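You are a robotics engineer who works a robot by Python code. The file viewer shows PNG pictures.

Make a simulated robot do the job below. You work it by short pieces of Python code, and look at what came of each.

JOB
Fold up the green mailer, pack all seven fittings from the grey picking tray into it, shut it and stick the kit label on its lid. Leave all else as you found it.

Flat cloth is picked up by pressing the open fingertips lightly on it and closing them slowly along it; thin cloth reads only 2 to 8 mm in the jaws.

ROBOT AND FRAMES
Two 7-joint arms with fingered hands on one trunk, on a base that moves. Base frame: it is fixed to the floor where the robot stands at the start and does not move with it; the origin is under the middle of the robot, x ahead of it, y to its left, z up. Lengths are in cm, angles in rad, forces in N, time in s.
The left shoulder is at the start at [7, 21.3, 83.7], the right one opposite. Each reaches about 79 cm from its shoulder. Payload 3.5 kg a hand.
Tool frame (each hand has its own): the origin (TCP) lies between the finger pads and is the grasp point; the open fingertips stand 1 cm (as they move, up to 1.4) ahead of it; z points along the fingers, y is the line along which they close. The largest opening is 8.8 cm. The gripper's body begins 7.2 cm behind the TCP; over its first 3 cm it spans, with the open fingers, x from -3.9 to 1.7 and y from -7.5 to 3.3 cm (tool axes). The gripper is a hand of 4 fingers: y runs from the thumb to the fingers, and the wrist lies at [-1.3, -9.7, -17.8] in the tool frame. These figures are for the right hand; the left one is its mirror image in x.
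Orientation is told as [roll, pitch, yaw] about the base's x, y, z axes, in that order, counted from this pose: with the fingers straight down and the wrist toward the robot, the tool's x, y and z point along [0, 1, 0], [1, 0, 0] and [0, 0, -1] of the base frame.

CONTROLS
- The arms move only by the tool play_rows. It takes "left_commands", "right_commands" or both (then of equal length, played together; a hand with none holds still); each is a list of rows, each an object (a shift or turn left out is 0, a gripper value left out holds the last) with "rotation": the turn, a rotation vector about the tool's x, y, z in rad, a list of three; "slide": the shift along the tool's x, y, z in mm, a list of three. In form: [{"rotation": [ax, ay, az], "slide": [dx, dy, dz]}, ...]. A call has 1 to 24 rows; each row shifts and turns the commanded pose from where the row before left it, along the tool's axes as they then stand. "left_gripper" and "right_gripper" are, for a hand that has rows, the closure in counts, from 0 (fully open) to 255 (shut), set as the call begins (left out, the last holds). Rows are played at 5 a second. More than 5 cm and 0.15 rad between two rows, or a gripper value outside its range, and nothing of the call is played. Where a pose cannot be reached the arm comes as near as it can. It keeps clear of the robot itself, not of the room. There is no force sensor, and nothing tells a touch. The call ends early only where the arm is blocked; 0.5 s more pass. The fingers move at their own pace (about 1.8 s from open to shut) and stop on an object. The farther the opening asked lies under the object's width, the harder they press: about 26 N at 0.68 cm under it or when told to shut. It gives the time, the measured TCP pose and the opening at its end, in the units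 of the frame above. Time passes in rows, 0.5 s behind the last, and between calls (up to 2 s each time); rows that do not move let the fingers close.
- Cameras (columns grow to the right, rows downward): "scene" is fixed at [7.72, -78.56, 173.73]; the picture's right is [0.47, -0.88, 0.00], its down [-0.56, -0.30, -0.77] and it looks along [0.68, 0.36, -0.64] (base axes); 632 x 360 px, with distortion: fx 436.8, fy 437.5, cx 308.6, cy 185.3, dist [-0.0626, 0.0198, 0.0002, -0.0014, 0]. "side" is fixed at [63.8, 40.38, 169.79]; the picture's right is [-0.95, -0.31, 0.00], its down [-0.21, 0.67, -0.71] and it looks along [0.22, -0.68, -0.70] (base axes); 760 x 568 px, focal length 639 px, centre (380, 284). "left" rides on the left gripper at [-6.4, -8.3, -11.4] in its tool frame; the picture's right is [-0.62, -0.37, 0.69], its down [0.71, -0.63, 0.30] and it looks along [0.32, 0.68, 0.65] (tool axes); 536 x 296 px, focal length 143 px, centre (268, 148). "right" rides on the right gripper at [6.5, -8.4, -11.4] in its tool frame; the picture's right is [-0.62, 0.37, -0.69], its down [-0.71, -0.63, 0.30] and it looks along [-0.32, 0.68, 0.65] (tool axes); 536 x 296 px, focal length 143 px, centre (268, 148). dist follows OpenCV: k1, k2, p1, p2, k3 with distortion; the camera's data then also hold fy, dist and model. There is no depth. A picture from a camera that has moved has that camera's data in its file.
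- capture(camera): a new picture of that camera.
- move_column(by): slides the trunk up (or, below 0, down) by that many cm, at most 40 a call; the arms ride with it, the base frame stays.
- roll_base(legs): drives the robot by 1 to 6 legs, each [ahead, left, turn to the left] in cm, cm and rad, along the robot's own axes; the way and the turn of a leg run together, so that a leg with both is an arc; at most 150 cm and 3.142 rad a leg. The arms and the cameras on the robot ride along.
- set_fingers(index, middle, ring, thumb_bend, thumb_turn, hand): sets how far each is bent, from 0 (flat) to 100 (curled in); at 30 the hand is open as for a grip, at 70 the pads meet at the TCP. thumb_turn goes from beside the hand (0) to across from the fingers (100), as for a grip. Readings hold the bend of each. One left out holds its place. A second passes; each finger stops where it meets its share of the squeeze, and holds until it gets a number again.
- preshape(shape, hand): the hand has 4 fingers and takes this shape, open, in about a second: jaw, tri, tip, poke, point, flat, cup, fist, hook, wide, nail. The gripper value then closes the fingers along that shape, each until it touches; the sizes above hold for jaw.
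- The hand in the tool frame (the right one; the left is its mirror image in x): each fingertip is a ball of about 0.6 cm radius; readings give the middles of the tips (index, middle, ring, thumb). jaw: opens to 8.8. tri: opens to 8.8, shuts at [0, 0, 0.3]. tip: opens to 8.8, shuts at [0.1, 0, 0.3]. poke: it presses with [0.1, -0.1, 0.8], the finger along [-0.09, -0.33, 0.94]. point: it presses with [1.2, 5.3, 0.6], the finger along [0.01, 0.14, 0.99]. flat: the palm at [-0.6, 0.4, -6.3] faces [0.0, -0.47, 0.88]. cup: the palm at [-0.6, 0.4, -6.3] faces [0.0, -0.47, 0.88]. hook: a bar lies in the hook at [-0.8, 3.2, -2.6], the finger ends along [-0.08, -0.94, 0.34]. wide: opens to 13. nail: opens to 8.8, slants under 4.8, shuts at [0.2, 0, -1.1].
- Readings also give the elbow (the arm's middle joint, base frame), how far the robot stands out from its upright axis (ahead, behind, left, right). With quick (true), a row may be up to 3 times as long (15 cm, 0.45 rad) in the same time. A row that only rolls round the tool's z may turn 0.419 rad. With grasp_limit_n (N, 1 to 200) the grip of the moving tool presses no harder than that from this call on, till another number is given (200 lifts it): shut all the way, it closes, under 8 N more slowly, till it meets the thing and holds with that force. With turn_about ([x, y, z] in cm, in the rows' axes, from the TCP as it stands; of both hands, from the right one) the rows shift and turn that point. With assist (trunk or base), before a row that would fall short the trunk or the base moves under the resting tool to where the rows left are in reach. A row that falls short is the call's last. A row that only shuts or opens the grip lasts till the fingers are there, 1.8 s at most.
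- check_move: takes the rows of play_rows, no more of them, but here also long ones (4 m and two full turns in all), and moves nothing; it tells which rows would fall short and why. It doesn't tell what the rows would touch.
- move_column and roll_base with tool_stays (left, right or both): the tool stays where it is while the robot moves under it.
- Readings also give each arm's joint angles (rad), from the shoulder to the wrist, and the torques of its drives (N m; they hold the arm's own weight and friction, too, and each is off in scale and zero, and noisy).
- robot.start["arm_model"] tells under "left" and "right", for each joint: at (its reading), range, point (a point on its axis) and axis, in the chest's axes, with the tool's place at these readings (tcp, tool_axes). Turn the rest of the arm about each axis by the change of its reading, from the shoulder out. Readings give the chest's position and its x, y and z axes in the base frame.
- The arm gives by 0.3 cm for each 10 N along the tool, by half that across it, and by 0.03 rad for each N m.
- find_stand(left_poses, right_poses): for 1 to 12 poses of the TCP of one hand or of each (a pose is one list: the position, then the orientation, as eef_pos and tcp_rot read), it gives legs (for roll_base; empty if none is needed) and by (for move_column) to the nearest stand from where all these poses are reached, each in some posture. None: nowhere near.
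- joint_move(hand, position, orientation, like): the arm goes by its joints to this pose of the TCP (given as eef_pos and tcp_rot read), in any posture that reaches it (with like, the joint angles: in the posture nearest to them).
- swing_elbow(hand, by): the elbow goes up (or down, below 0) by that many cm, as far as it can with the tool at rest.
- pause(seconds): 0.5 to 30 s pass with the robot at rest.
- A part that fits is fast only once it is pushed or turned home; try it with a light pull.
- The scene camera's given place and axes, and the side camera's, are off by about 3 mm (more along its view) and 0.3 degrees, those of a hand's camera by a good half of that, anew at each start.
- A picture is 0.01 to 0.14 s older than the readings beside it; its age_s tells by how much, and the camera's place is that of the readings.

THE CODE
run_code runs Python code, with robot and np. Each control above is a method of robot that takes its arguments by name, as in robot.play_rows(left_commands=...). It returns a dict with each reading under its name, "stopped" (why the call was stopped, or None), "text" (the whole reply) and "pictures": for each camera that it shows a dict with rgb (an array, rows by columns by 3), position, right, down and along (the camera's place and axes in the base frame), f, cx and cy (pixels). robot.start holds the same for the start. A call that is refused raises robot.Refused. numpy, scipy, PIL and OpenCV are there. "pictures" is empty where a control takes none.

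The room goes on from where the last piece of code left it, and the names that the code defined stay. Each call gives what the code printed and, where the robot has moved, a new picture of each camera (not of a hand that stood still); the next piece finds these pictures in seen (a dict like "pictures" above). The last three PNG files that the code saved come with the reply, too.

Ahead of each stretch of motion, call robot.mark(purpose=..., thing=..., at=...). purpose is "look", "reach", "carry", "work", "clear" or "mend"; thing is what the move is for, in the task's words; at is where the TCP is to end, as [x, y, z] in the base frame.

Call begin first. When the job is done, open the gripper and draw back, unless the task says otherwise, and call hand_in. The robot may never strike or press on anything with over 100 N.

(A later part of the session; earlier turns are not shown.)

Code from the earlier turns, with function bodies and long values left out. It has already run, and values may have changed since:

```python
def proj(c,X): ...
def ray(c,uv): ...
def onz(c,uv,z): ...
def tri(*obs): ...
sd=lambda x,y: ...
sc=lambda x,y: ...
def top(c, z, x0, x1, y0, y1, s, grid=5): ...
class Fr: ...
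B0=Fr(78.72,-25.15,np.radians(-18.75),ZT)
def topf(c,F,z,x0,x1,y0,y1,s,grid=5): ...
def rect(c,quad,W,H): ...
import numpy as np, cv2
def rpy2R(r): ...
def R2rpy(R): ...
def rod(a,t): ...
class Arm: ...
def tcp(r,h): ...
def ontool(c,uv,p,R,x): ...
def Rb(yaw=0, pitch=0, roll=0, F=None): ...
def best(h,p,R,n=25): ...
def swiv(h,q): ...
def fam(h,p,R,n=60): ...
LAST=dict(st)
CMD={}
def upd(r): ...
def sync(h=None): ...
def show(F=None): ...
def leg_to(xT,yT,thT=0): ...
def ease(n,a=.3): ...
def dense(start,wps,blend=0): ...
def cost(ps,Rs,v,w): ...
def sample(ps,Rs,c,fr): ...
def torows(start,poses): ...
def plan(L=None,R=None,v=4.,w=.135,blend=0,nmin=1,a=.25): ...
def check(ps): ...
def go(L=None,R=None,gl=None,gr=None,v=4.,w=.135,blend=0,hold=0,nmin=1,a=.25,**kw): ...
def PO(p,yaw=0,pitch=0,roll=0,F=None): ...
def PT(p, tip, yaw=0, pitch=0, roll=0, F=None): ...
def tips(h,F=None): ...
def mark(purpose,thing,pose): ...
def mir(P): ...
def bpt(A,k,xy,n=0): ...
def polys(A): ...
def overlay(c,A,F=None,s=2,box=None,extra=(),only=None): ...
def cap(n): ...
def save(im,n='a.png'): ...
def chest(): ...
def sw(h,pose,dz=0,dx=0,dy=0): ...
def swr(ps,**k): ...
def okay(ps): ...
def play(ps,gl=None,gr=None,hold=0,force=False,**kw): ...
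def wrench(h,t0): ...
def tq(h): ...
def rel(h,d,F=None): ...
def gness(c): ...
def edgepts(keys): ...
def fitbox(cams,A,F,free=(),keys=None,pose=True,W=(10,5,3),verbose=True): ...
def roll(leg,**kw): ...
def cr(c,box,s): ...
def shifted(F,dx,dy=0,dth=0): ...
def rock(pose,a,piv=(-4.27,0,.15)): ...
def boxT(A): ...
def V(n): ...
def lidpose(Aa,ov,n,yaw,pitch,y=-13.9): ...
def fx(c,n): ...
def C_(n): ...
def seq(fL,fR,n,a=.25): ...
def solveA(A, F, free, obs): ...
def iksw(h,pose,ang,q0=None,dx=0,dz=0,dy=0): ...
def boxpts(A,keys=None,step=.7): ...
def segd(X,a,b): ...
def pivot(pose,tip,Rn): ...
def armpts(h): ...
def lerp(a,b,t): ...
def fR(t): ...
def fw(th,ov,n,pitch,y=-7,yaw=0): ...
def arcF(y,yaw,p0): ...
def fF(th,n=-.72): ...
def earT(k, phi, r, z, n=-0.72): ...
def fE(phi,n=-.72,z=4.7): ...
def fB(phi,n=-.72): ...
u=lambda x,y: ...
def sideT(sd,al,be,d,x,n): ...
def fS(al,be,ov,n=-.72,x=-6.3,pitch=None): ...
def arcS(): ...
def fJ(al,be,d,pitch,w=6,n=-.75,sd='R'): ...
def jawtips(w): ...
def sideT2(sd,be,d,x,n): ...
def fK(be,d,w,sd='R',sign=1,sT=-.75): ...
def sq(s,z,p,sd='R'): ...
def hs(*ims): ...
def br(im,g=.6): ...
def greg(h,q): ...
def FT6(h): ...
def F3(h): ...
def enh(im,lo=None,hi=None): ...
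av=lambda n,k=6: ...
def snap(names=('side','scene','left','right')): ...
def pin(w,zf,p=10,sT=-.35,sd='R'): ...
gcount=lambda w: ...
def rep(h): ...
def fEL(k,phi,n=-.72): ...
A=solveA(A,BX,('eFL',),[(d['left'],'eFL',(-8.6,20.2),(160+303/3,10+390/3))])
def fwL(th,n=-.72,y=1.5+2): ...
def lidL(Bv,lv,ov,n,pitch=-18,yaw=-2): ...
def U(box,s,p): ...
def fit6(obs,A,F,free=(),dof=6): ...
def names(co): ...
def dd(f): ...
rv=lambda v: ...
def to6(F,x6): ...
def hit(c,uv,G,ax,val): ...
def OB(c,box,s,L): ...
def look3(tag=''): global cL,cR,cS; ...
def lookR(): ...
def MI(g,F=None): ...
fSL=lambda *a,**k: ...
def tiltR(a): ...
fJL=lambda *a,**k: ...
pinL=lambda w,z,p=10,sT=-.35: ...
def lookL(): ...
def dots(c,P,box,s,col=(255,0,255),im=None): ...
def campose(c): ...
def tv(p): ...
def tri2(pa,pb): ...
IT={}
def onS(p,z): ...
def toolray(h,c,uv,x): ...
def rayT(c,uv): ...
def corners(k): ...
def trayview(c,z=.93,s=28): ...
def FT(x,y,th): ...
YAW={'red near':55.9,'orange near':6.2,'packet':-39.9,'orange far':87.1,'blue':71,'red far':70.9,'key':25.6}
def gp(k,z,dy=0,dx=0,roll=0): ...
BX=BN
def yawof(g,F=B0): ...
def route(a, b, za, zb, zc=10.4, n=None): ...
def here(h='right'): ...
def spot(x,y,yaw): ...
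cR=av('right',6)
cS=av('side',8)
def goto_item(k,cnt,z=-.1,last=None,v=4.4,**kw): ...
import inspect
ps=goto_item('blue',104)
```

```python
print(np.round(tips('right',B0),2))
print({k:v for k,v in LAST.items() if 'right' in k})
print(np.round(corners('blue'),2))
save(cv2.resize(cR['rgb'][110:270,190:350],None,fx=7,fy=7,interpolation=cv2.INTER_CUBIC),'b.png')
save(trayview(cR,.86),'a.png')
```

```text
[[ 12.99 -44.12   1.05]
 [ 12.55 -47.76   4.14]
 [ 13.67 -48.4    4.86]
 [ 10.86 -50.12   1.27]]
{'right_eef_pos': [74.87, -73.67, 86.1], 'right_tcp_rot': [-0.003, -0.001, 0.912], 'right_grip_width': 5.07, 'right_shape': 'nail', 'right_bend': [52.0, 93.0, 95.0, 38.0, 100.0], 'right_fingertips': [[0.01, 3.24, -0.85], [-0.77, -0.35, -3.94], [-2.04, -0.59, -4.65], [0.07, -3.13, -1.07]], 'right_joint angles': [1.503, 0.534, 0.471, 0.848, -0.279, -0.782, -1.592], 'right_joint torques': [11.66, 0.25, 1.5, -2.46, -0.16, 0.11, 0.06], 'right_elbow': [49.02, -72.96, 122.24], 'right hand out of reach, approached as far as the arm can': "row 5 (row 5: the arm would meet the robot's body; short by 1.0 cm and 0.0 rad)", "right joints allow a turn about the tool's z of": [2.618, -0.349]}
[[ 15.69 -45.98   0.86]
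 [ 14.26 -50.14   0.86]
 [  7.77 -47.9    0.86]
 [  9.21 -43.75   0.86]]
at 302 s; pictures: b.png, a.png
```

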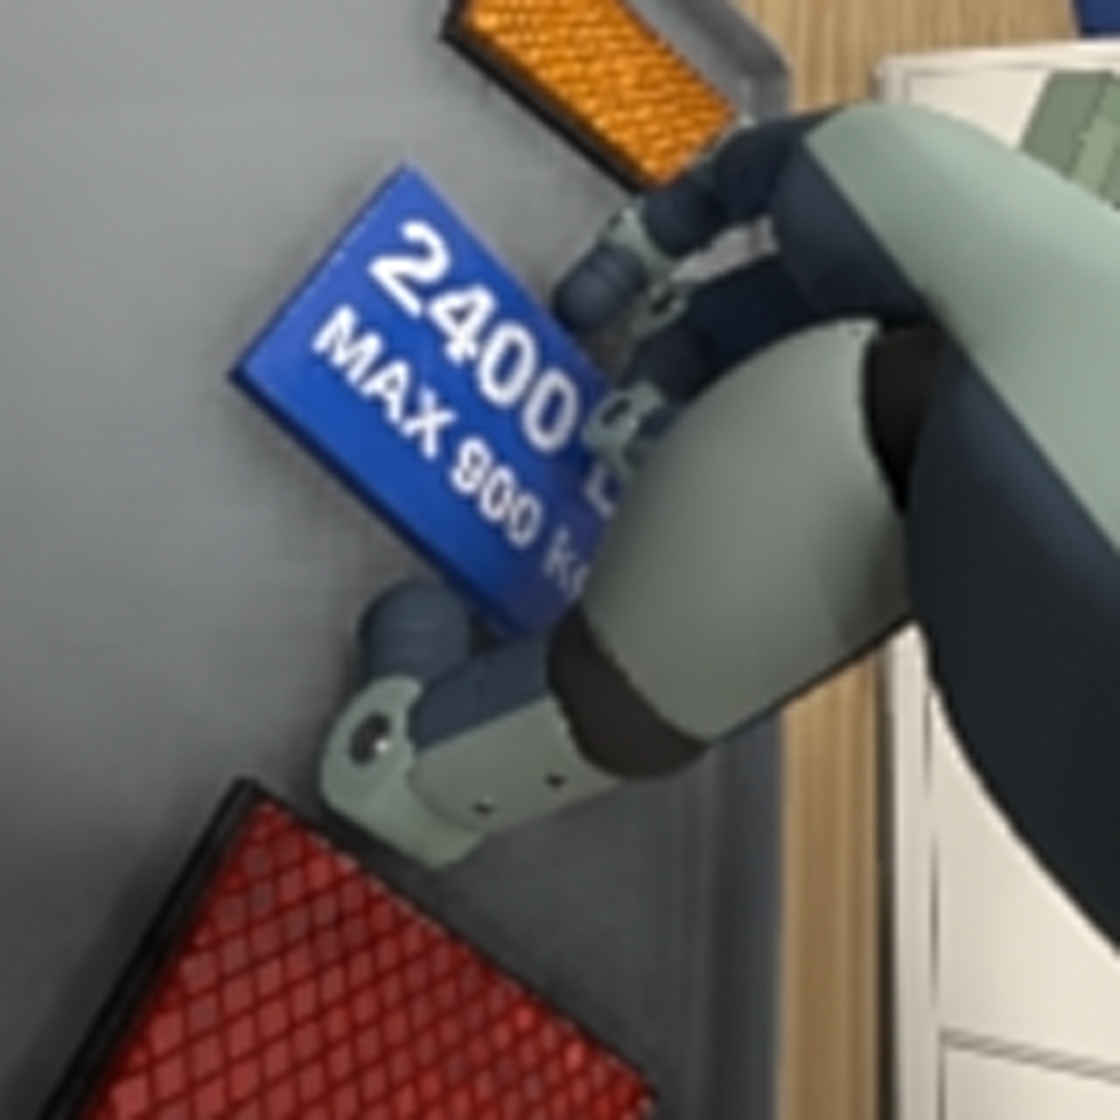

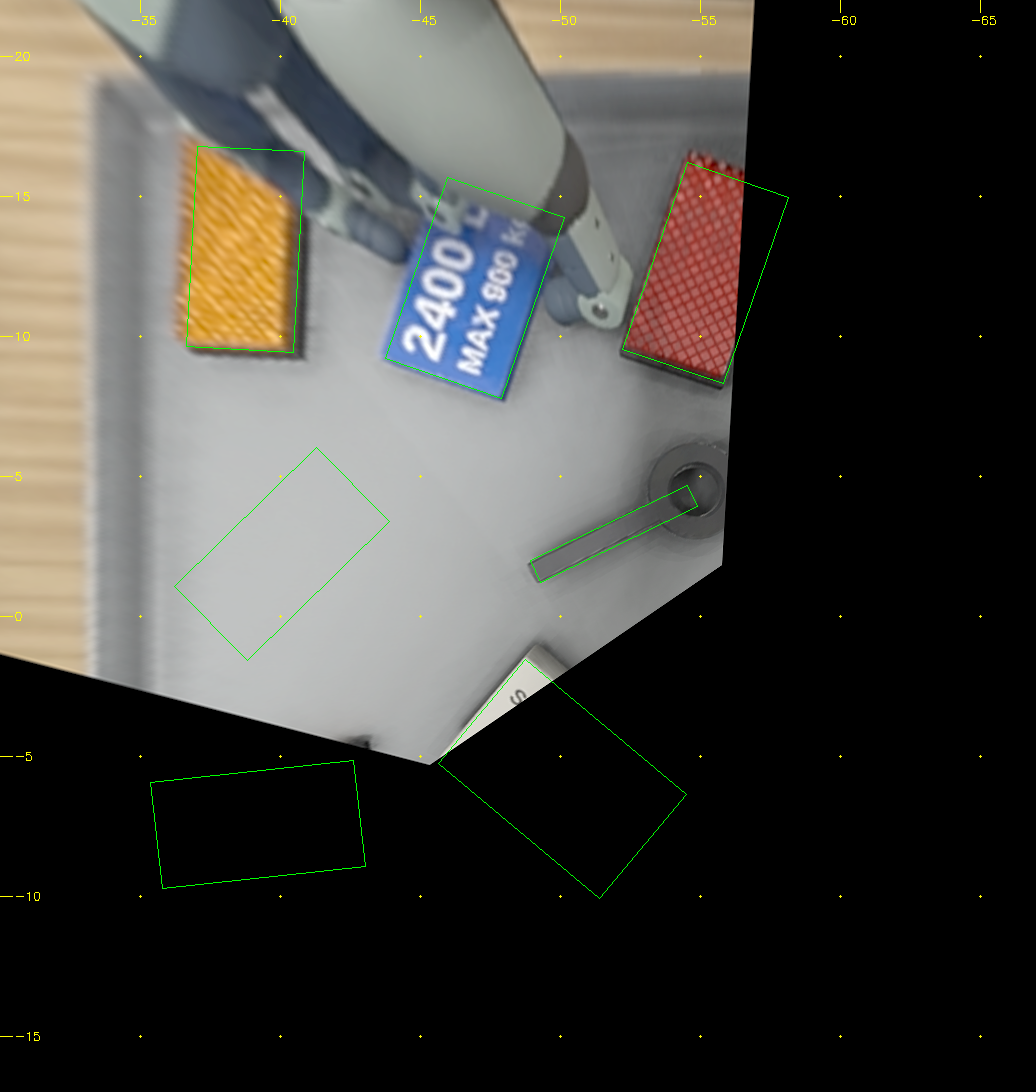

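```python
mark('reach','blue fitting',CMD['right'])
play({'right':[CMD['right']]},gr=255,hold=1,grasp_limit_n=5)
show(B0); print(np.round(tips('right',B0),2))
if 3.8<LAST['right_grip_width']<4.6:
    mark('carry','blue fitting',gp('blue',2.9))
    play({'right':[gp('blue',z) for z in (.6,1.4,2.2,3.0)]})
    show(B0)
cR=av('right'); save(cv2.resize(cR['rgb'][90:290,170:370],None,fx=5,fy=5,interpolation=cv2.INTER_CUBIC),'b.png')
```

```text
l [-4.91  7.85 13.92] rpy [  0.3   0.2 -89.7] w 4.42  err [ 0.09 -0.15 -0.08] [ 0.2 -0.3  0.3] q [ 2.43  0.81  0.    1.92  0.02 -0.67 -2.07]
r [ 12.11 -47.1    0.11] rpy [-0.1 -0.2 71. ] w 4.21  err [ 0.38 -0.15  0.21] [ 0.1 -0.1  0. ] q [ 1.5   0.53  0.47  0.85 -0.28 -0.78 -1.59]
 base [-45.2  -19.35] -0.5 chest 40.8 stopped None t 302.6
[[ 12.95 -44.54   1.14]
 [ 12.61 -47.64   4.32]
 [ 13.88 -48.34   4.95]
 [ 11.26 -49.68   1.41]]
l [-4.88  7.82 13.92] rpy [  0.3   0.2 -89.7] w 4.42  err [ 0.12 -0.18 -0.08] [ 0.2 -0.3  0.3] q [ 2.44  0.81  0.    1.92  0.02 -0.67 -2.07]
r [ 11.87 -47.08   2.73] rpy [ 0.2  0.1 71.1] w 4.07  err [ 0.14 -0.14 -0.27] [0.  0.2 0.1] q [ 1.62  0.56  0.41  0.98 -0.26 -0.75 -1.58]
 base [-45.2  -19.35] -0.5 chest 40.8 stopped None t 303.8
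at 304 s; pictures: scene, right, side, b.png
```

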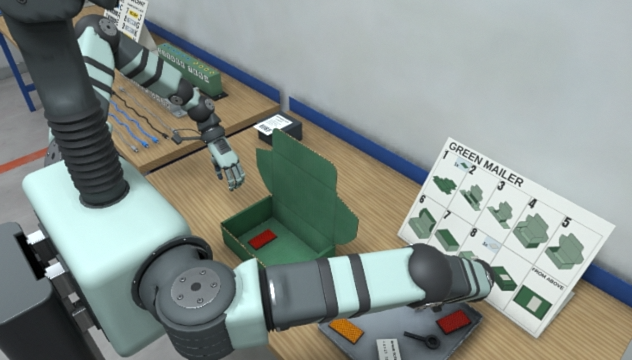

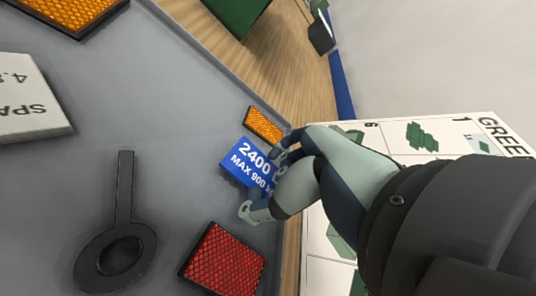

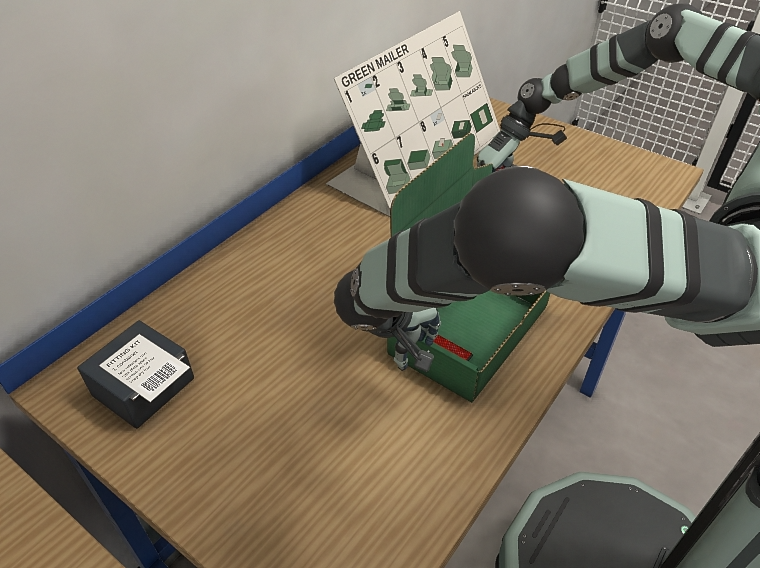

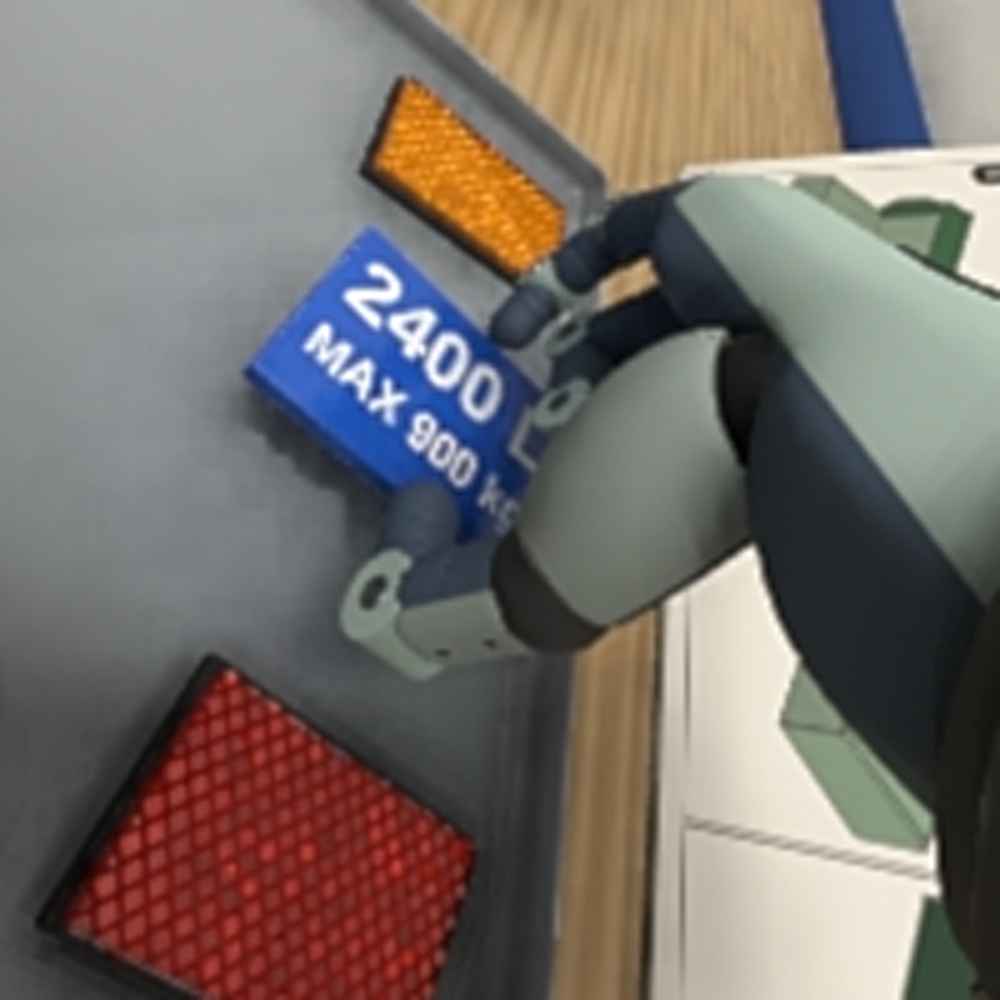

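```python
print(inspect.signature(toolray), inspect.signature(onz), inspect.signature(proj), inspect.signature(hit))
print(LAST['right_fingertips'],LAST['right_grip_width'])
cp=np.array([6.5,-8.4,-11.4])
def tr_(u,v,c=None):
    c=c or cR
    r_=np.array([-0.62,0.37,-0.69]); d_=np.array([-0.71,-0.63,0.30]); a_=np.array([-0.32,0.68,0.65])
    P,R=tcp('right')
    Rm=R if np.shape(R)==(3,3) else None
    dirw=np.array(c['along'])+np.array(c['right'])*(u-c['cx'])/c['f']+np.array(c['down'])*(v-c['cy'])/c['f']
    return Rm.T@(np.array(c['position'])-P), Rm.T@dirw
for nm,(X,Y) in dict(c1=(372,225),c2=(247,370),e1=(500,335),e2=(385,480)).items():
    o,d=tr_(170+X/5-.4,90+Y/5-.4)
    print(nm,[np.round(o+d*(z-o[2])/d[2],2) for z in(-1,-.5,0,.5)])
```

```text
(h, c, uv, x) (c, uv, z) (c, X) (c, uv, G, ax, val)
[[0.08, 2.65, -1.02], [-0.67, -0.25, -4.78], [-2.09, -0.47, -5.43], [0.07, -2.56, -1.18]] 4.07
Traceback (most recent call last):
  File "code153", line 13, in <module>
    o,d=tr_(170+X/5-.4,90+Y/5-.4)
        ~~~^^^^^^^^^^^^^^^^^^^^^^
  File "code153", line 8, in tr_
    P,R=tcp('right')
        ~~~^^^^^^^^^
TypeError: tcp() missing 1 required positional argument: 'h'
at 304 s; pictures: none, as the robot has not moved
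```

```python
def tr_(u,v,c=None,h='right'):
    c=c or cR
    P,Rm=tcp(LAST,h)
    dirw=np.array(c['along'])+np.array(c['right'])*(u-c['cx'])/c['f']+np.array(c['down'])*(v-c['cy'])/c['f']
    return Rm.T@(np.array(c['position'])-P), Rm.T@dirw
for nm,(X,Y) in dict(c1=(372,225),c2=(247,370),e1=(500,335),e2=(385,480)).items():
    o,d=tr_(170+X/5-.4,90+Y/5-.4)
    print(nm,[np.round(o+d*(z-o[2])/d[2],2) for z in(-1,-.5,0,.5,1,1.5)])
```

```text
c1 [array([ 4.08,  1.32, -1.  ]), array([ 3.98,  1.78, -0.5 ]), array([3.87, 2.24, 0.  ]), array([3.77, 2.7 , 0.5 ]), array([3.66, 3.16, 1.  ]), array([3.56, 3.62, 1.5 ])]
c2 [array([ 4.11, -2.8 , -1.  ]), array([ 4.01, -2.54, -0.5 ]), array([ 3.9 , -2.27,  0.  ]), array([ 3.8 , -2.01,  0.5 ]), array([ 3.7 , -1.75,  1.  ]), array([ 3.59, -1.48,  1.5 ])]
e1 [array([ 0.3 ,  1.95, -1.  ]), array([ 0.02,  2.44, -0.5 ]), array([-0.27,  2.93,  0.  ]), array([-0.55,  3.41,  0.5 ]), array([-0.83,  3.9 ,  1.  ]), array([-1.12,  4.39,  1.5 ])]
e2 [array([ 0.98, -2.56, -1.  ]), array([ 0.73, -2.28, -0.5 ]), array([ 0.48, -2.  ,  0.  ]), array([ 0.23, -1.73,  0.5 ]), array([-0.03, -1.45,  1.  ]), array([-0.28, -1.18,  1.5 ])]
at 304 s; pictures: none, as the robot has not moved
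```

```python
a,za=here()
Rw=route(a,spot(.5,.2,90),za,1.4)+[PO((.5,.2,.3),90,0,0,BX)]
ps=plan(None,Rw,v=3.4,blend=3)
print(len(ps['right']))
mark('carry','blue fitting',ps['right'][-1])
play(ps)
show(BX)
cR=av('right'); save(cv2.resize(cR['rgb'][60:296,120:420],None,fx=4,fy=4,interpolation=cv2.INTER_CUBIC),'b.png')
```

```text
19
l [-1.   19.91 14.04] rpy [  0.3   0.1 -89.7] w 4.42  err [ 0.   -0.09  0.04] [ 0.1 -0.3  0.3] q [ 2.44  0.81  0.    1.92  0.03 -0.67 -2.06]
r [0.52 0.2  0.58] rpy [-0.1  0.  90. ] w 3.2  err [0.02 0.   0.28] [ 0.  -0.1  0. ] q [ 1.69 -0.05  0.58  1.52 -0.08 -0.12 -1.47]
 base [-45.2  -19.35] -0.5 chest 40.6 stopped None t 308.1
at 308 s; pictures: scene, right, side, b.png
```

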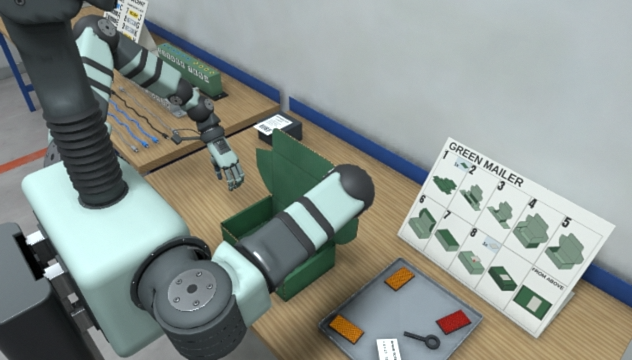

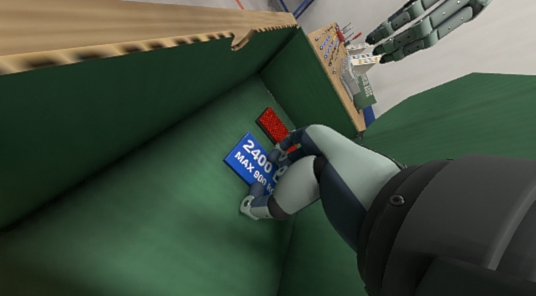

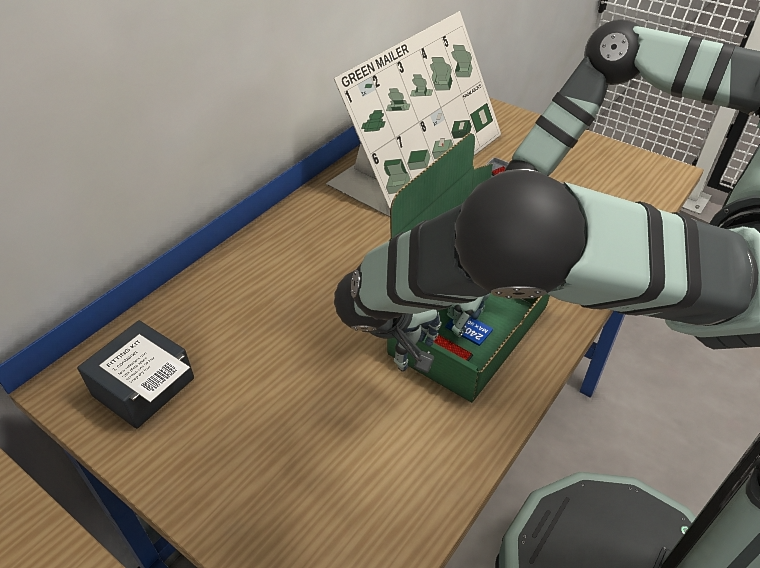

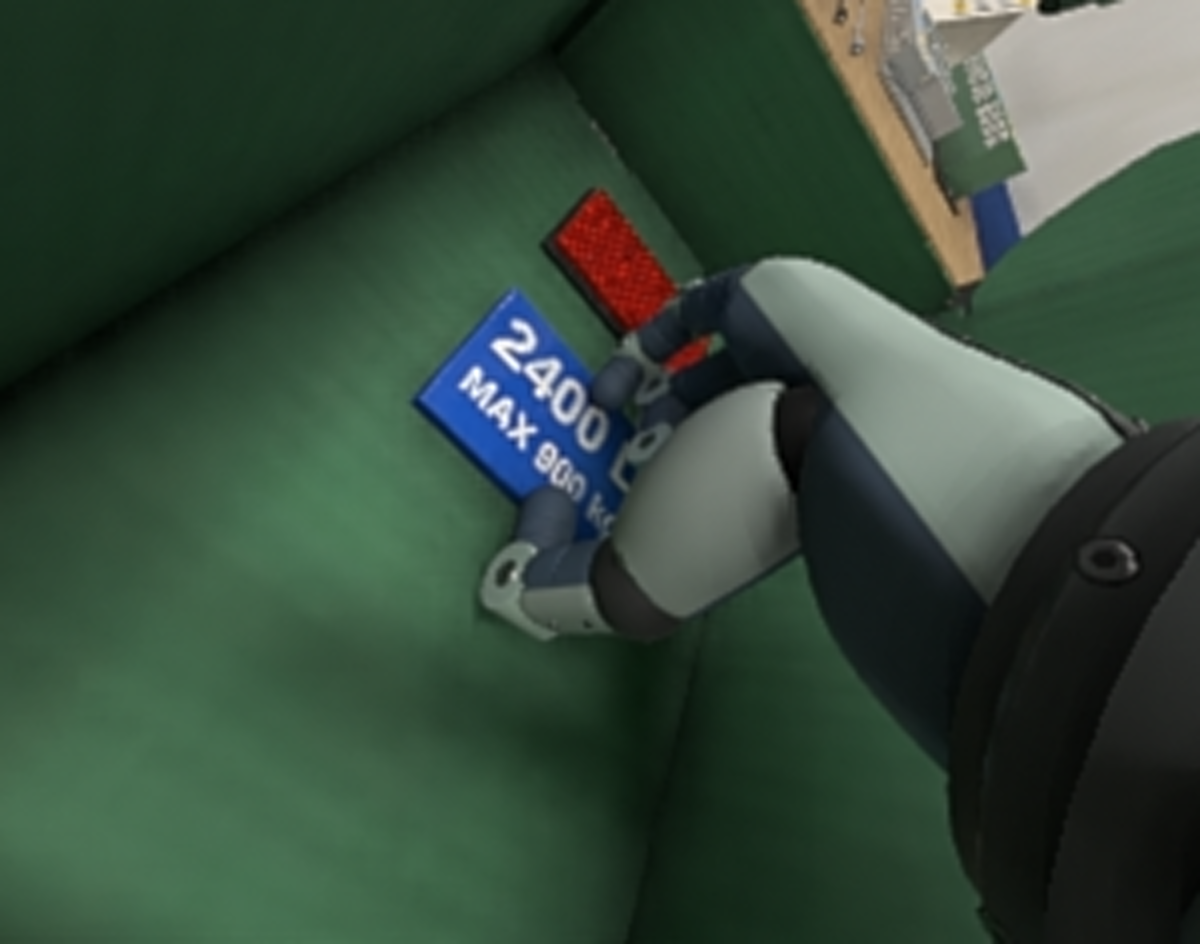

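```python
print(np.round(PO((0,0,0),0,-28,0,B0)[1].T@B0.R,2).tolist(), np.round((B0.R.T@PO((0,0,0),0,-28,0,B0)[1]),2))
print(LAST['right_fingertips'],LAST['right_grip_width'],LAST['right_bend'])
print(np.round(tips('right',BX),2))
im=cv2.resize(cR['rgb'][110:230,220:340],None,fx=9,fy=9,interpolation=cv2.INTER_CUBIC)
save(br(im),'b.png')
# rectified view on the tool plane x=0.6
def toolplane(c,x,h='right',y0=-8,y1=8,z0=-9,z1=2,s=60,pose=None):
    P,Rm=pose or tcp(LAST,h)
    Y,Z=np.meshgrid(np.arange(y0,y1,1/s),np.arange(z0,z1,1/s))
    X=P+np.stack([np.full_like(Y,x),Y,Z],-1).reshape(-1,3)@Rm.T
    uv=np.array(proj(c,X),np.float32).reshape(*Y.shape,2)
    im=cv2.remap(c['rgb'],uv[...,0],uv[...,1],cv2.INTER_CUBIC)
    for y in range(y0,y1):
        for z in range(z0,z1): cv2.circle(im,(int((y-y0)*s),int((z-z0)*s)),2,(255,255,0) if y and z else (255,0,0),-1)
    return im
save(toolplane(cR,.5),'a.png')
```

```text
[[-0.0, 1.0, 0.0], [0.88, -0.0, -0.47], [-0.47, -0.0, -0.88]] [[-0.    0.88 -0.47]
 [ 1.   -0.   -0.  ]
 [ 0.   -0.47 -0.88]]
[[0.11, 2.06, -1.19], [-0.67, -0.25, -4.78], [-2.14, -0.44, -5.43], [0.05, -2.02, -1.33]] 3.2 [68.0, 100.0, 100.0, 48.0, 100.0]
[[ 0.4   2.26  1.77]
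 [ 1.18 -0.05  5.36]
 [ 2.65 -0.23  6.01]
 [ 0.46 -1.82  1.91]]
at 308 s; pictures: b.png, a.png
```

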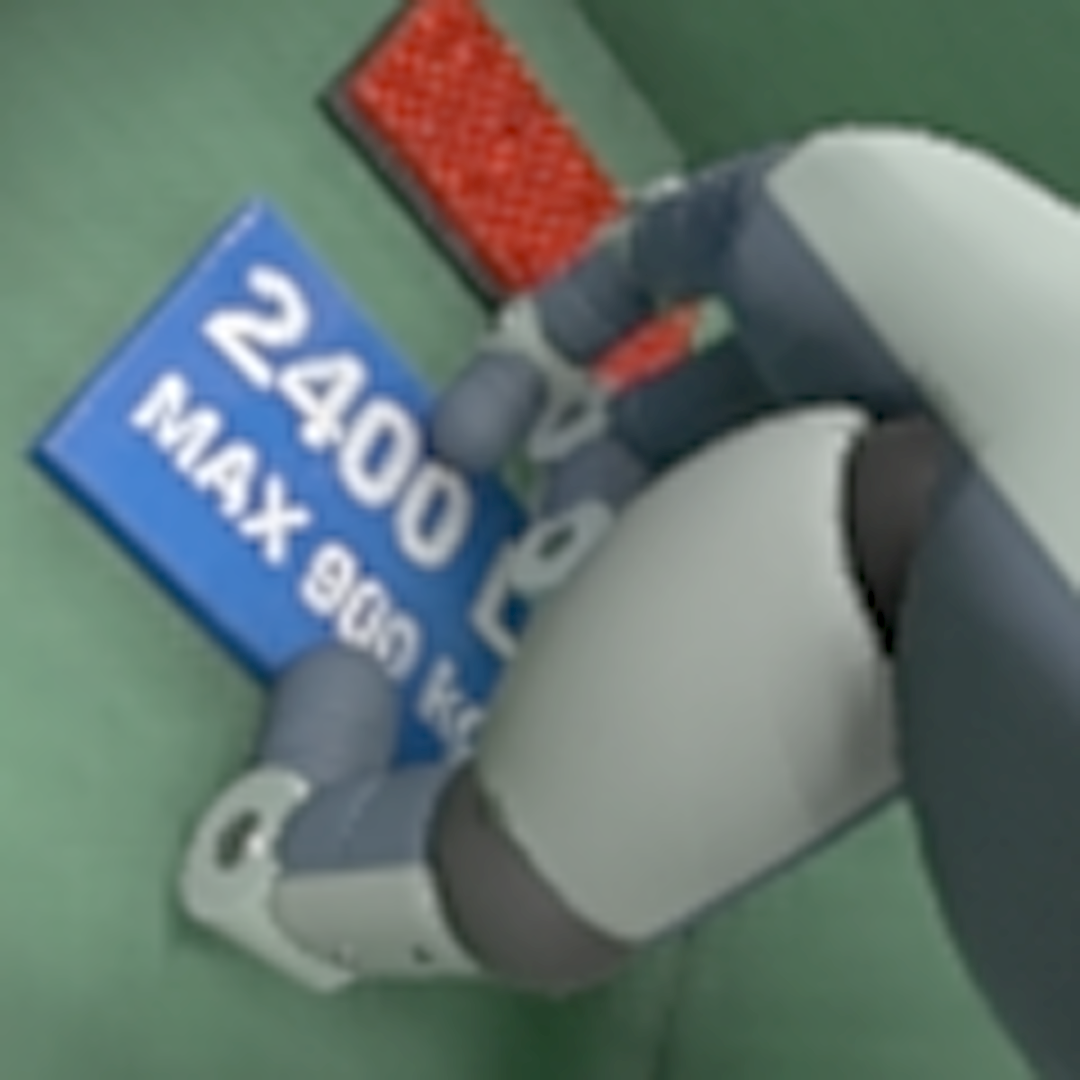

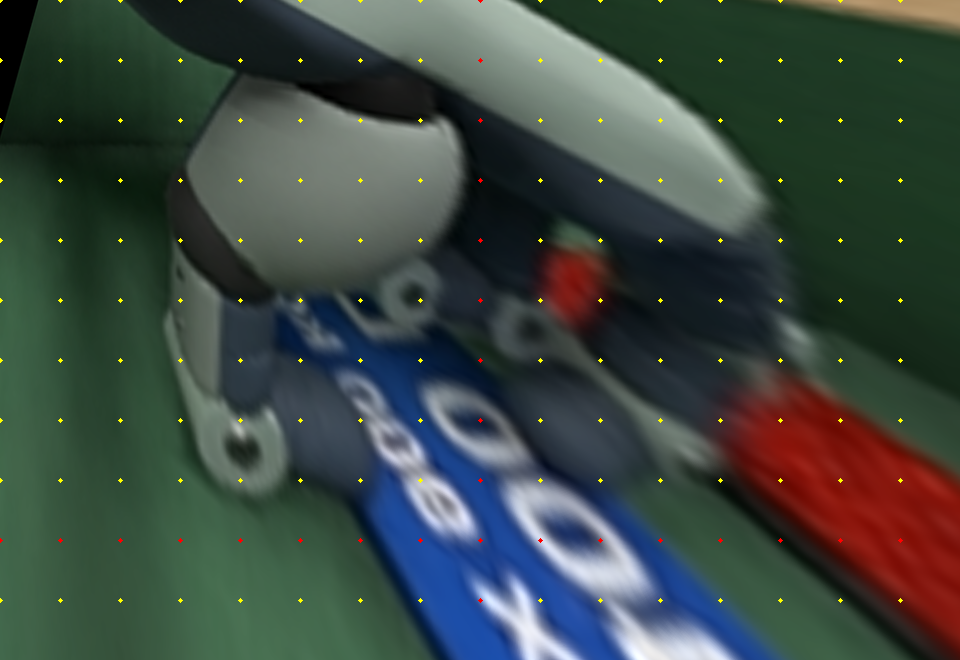

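```python
def goto_pose(g,zap=None,v=4.4,hold=0):
    a,za=here(); c_=B0.l(g[0])
    Rw=route(a,(c_[0],c_[1],yawof(g)),za,c_[2])
    ps=plan(None,Rw,v=v,blend=2.5)
    ps['right']=[CMD['right']]*hold+ps['right']
    return ps
g=gp('orange far',3.2,dy=-2.03,dx=-.2)
ps=goto_pose(g)
for p in ps['right']: print(np.round(B0.l(p[0]),2), round(yawof(p),1))
mark('reach','far orange reflector',gp('orange far',1.3,dy=-2.03,dx=-.2))
play(ps,gr=0)
show(B0); print(LAST['right_fingertips']); print(np.round(tips('right',B0),2))
cR=av('right'); save(trayview(cR,.97),'a.png'); save(cv2.resize(cR['rgb'],None,fx=2.5,fy=2.5,interpolation=cv2.INTER_CUBIC),'b.png')
```

```text
[ -3.5  -11.8    1.43] 90.0
[ -3.5  -11.81   3.78] 90.0
[ -3.49 -12.81   7.17] 90.0
[ -3.46 -15.89  10.05] 89.8
[ -3.44 -20.13  10.4 ] 89.6
[ -3.43 -24.41  10.4 ] 89.4
[ -3.42 -28.7   10.4 ] 89.1
[ -3.05 -32.93  10.29] 88.9
[  0.22 -35.31   9.27] 88.5
[  3.99 -36.99   8.09] 88.1
[  7.75 -38.67   6.91] 87.7
[ 10.76 -39.97   5.54] 87.4
[ 12.43 -40.62   4.02] 87.2
[ 13.15 -40.88   3.2 ] 87.1
l [-4.96  7.89 14.06] rpy [  0.3   0.1 -89.7] w 4.42  err [ 0.04 -0.11  0.06] [ 0.1 -0.3  0.3] q [ 2.44  0.81  0.    1.92  0.02 -0.67 -2.07]
r [ 13.26 -41.1    3.2 ] rpy [ 0.4 -0.1 87.2] w 8.36  err [ 0.11 -0.22 -0.  ] [0.1 0.4 0.1] q [ 1.52  0.39  0.5   0.75 -0.24 -0.98 -1.7 ]
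 base [-45.2  -19.35] -0.5 chest 40.9 stopped None t 311.5
[[0.07, 4.77, 0.19], [-0.71, -0.41, -4.0], [-2.12, -0.67, -4.69], [0.0, -4.98, 0.11]]
[[ 13.43 -36.33   3.02]
 [ 13.98 -41.55   7.19]
 [ 15.38 -41.88   7.87]
 [ 13.02 -46.07   3.08]]
at 311 s; pictures: scene, right, side, a.png, b.png
```

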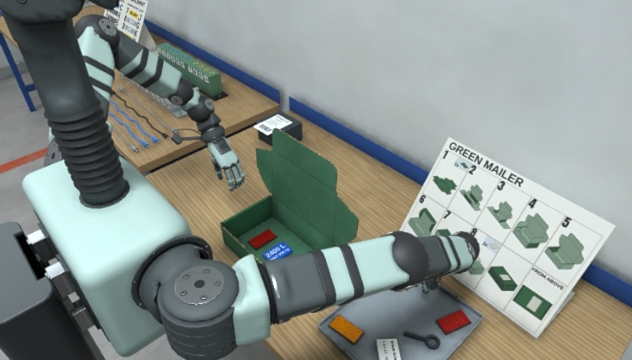

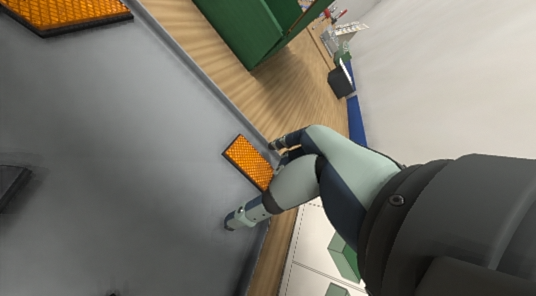

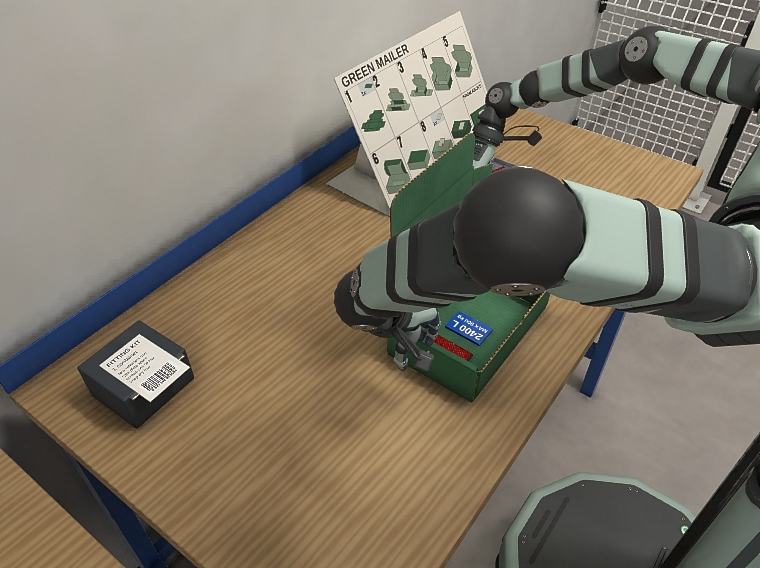

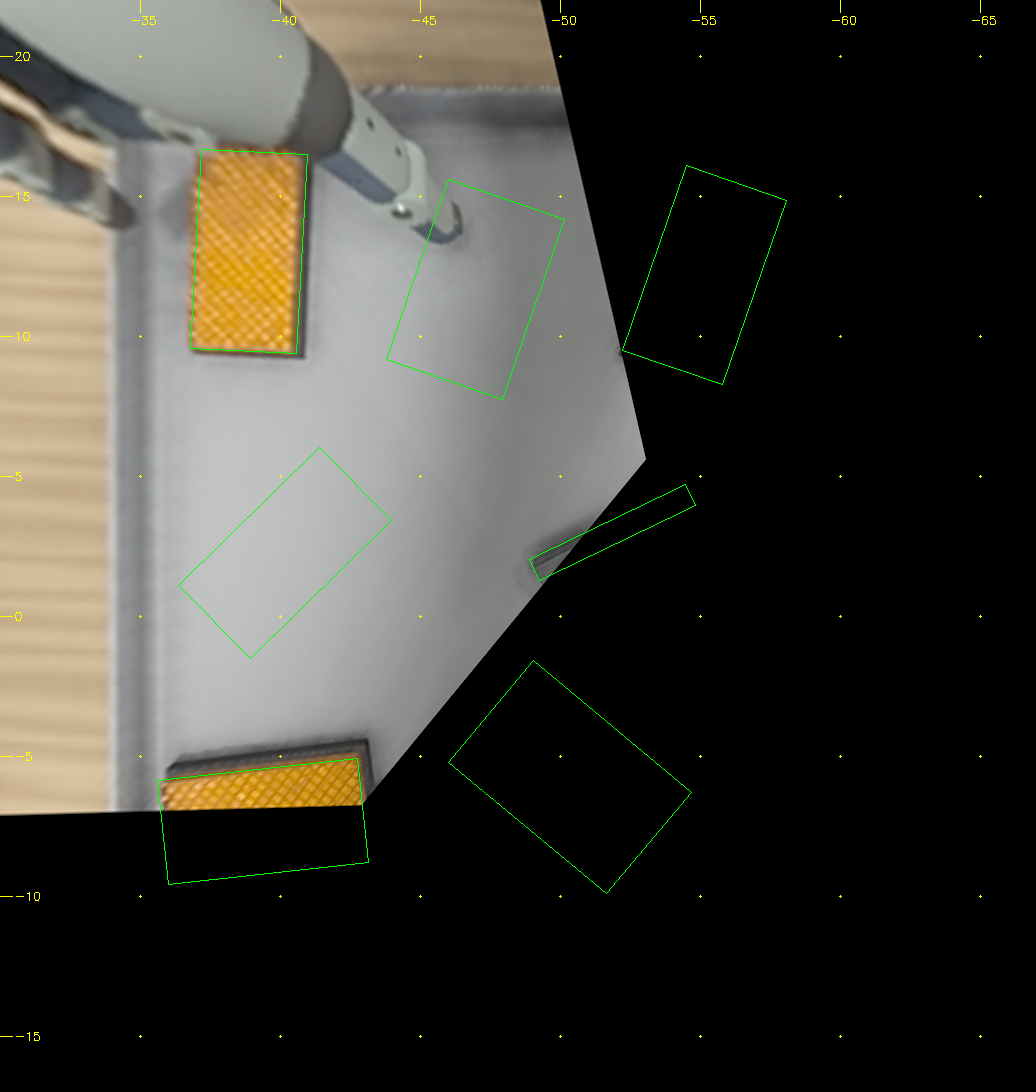

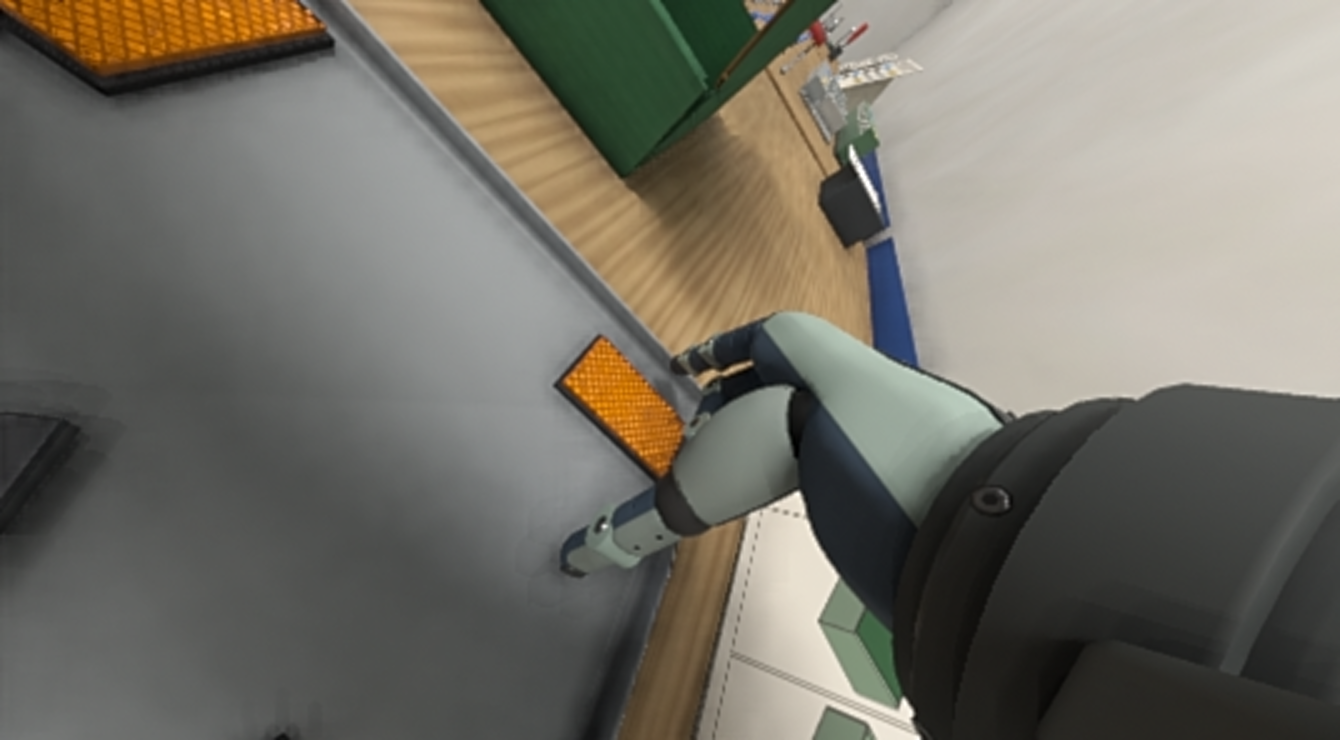

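```python
k='orange far'
Rw=[gp(k,2.3,dy=-1.75,dx=0),gp(k,1.55,dy=-1.75),gp(k,1.3,dy=-1.8),gp(k,1.28,dy=-2.3),gp(k,1.28,dy=-3.0),gp(k,1.28,dy=-3.7)]
mark('work','far orange reflector',Rw[-1])
play({'right':Rw})
show(B0); print(np.round(tips('right',B0),2))
cR=av('right'); save(trayview(cR,.97),'a.png')
```

```text
l [-4.95  7.91 14.04] rpy [  0.3   0.1 -89.7] w 4.42  err [ 0.05 -0.09  0.04] [ 0.1 -0.3  0.3] q [ 2.43  0.81  0.    1.92  0.02 -0.67 -2.07]
r [ 13.14 -42.56   1.19] rpy [ 0.1  0.2 87.2] w 8.18  err [ 0.27 -0.02 -0.09] [-0.2  0.1  0.1] q [ 1.44  0.39  0.52  0.63 -0.26 -1.03 -1.72]
 base [-45.2  -19.35] -0.5 chest 40.9 stopped None t 313.3
[[ 13.43 -37.68   0.99]
 [ 13.83 -42.98   5.19]
 [ 15.23 -43.31   5.88]
 [ 12.91 -47.68   1.15]]
at 315 s; pictures: scene, right, side, a.png
```

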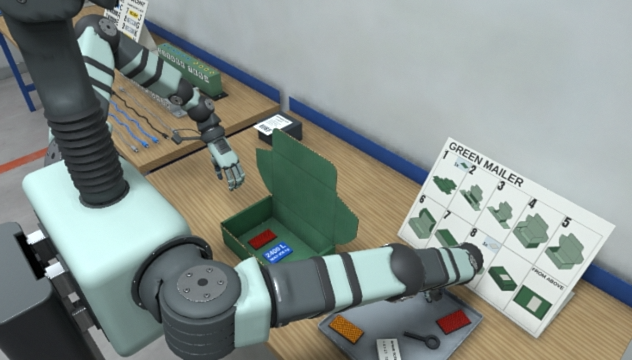

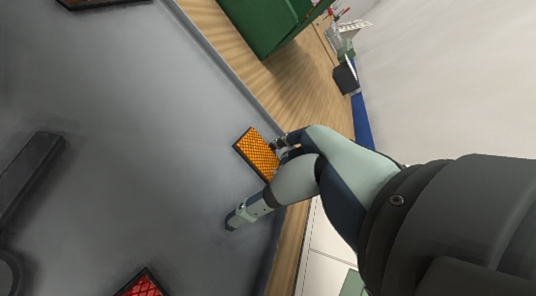

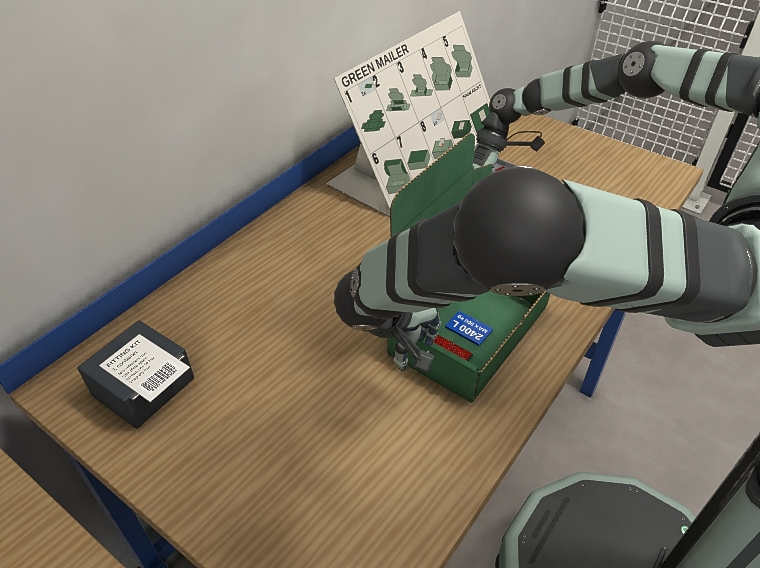

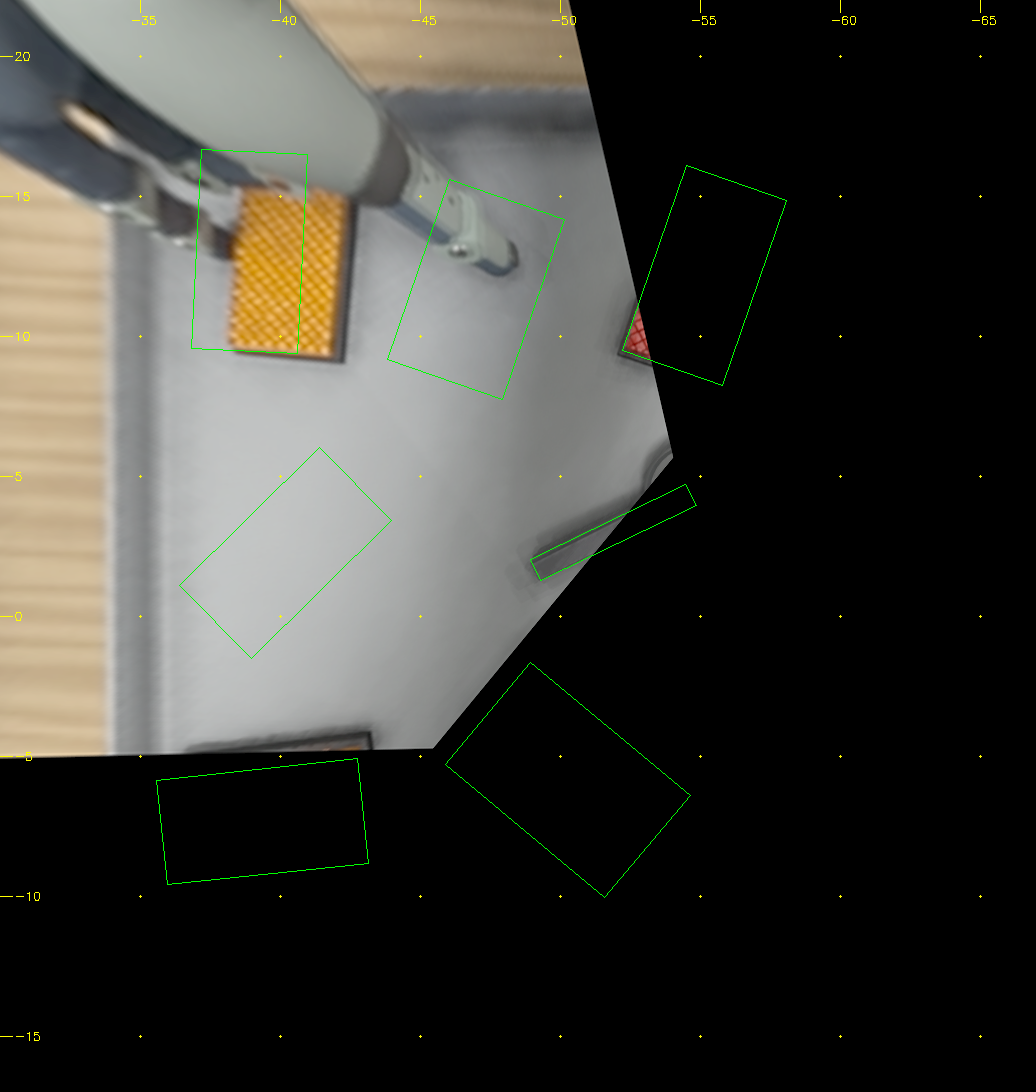

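```python
IT[k]['c']=np.array([12.9,-40.35,.93]); IT[k]['ang']=-4.5; YAW[k]=85.7
mark('reach','far orange reflector',gp(k,-.1))
play({'right':[gp(k,2.2,dy=-1.2,dx=.1)]})
play({'right':[gp(k,2.2,dy=-.5,dx=.15),gp(k,2.0,dy=0,dx=.15),gp(k,1.7,dx=.15),gp(k,1.3,dx=.15),gp(k,.9,dx=.15)]},gr=118)
show(B0); print(LAST['right_fingertips']); print(np.round(tips('right',B0),2))
cR=av('right'); save(trayview(cR,.97),'a.png')
```

```text
l [-4.94  7.9  14.05] rpy [  0.3   0.1 -89.7] w 4.42  err [ 0.06 -0.1   0.05] [ 0.1 -0.3  0.3] q [ 2.44  0.81  0.    1.92  0.02 -0.67 -2.07]
r [ 12.89 -40.6    0.85] rpy [ 0.3  0.3 85.9] w 4.76  err [ 0.13 -0.26 -0.05] [-0.3  0.3  0.2] q [ 1.46  0.37  0.5   0.71 -0.26 -0.95 -1.68]
 base [-45.2  -19.35] -0.5 chest 40.9 stopped None t 318.3
[[0.01, 2.92, -1.04], [-0.68, -0.27, -4.03], [-2.14, -0.61, -4.68], [-0.03, -2.97, -1.09]]
[[ 13.09 -37.68   1.88]
 [ 13.57 -40.9    4.88]
 [ 15.   -41.34   5.52]
 [ 12.71 -43.56   1.95]]
at 318 s; pictures: scene, right, side, a.png
```

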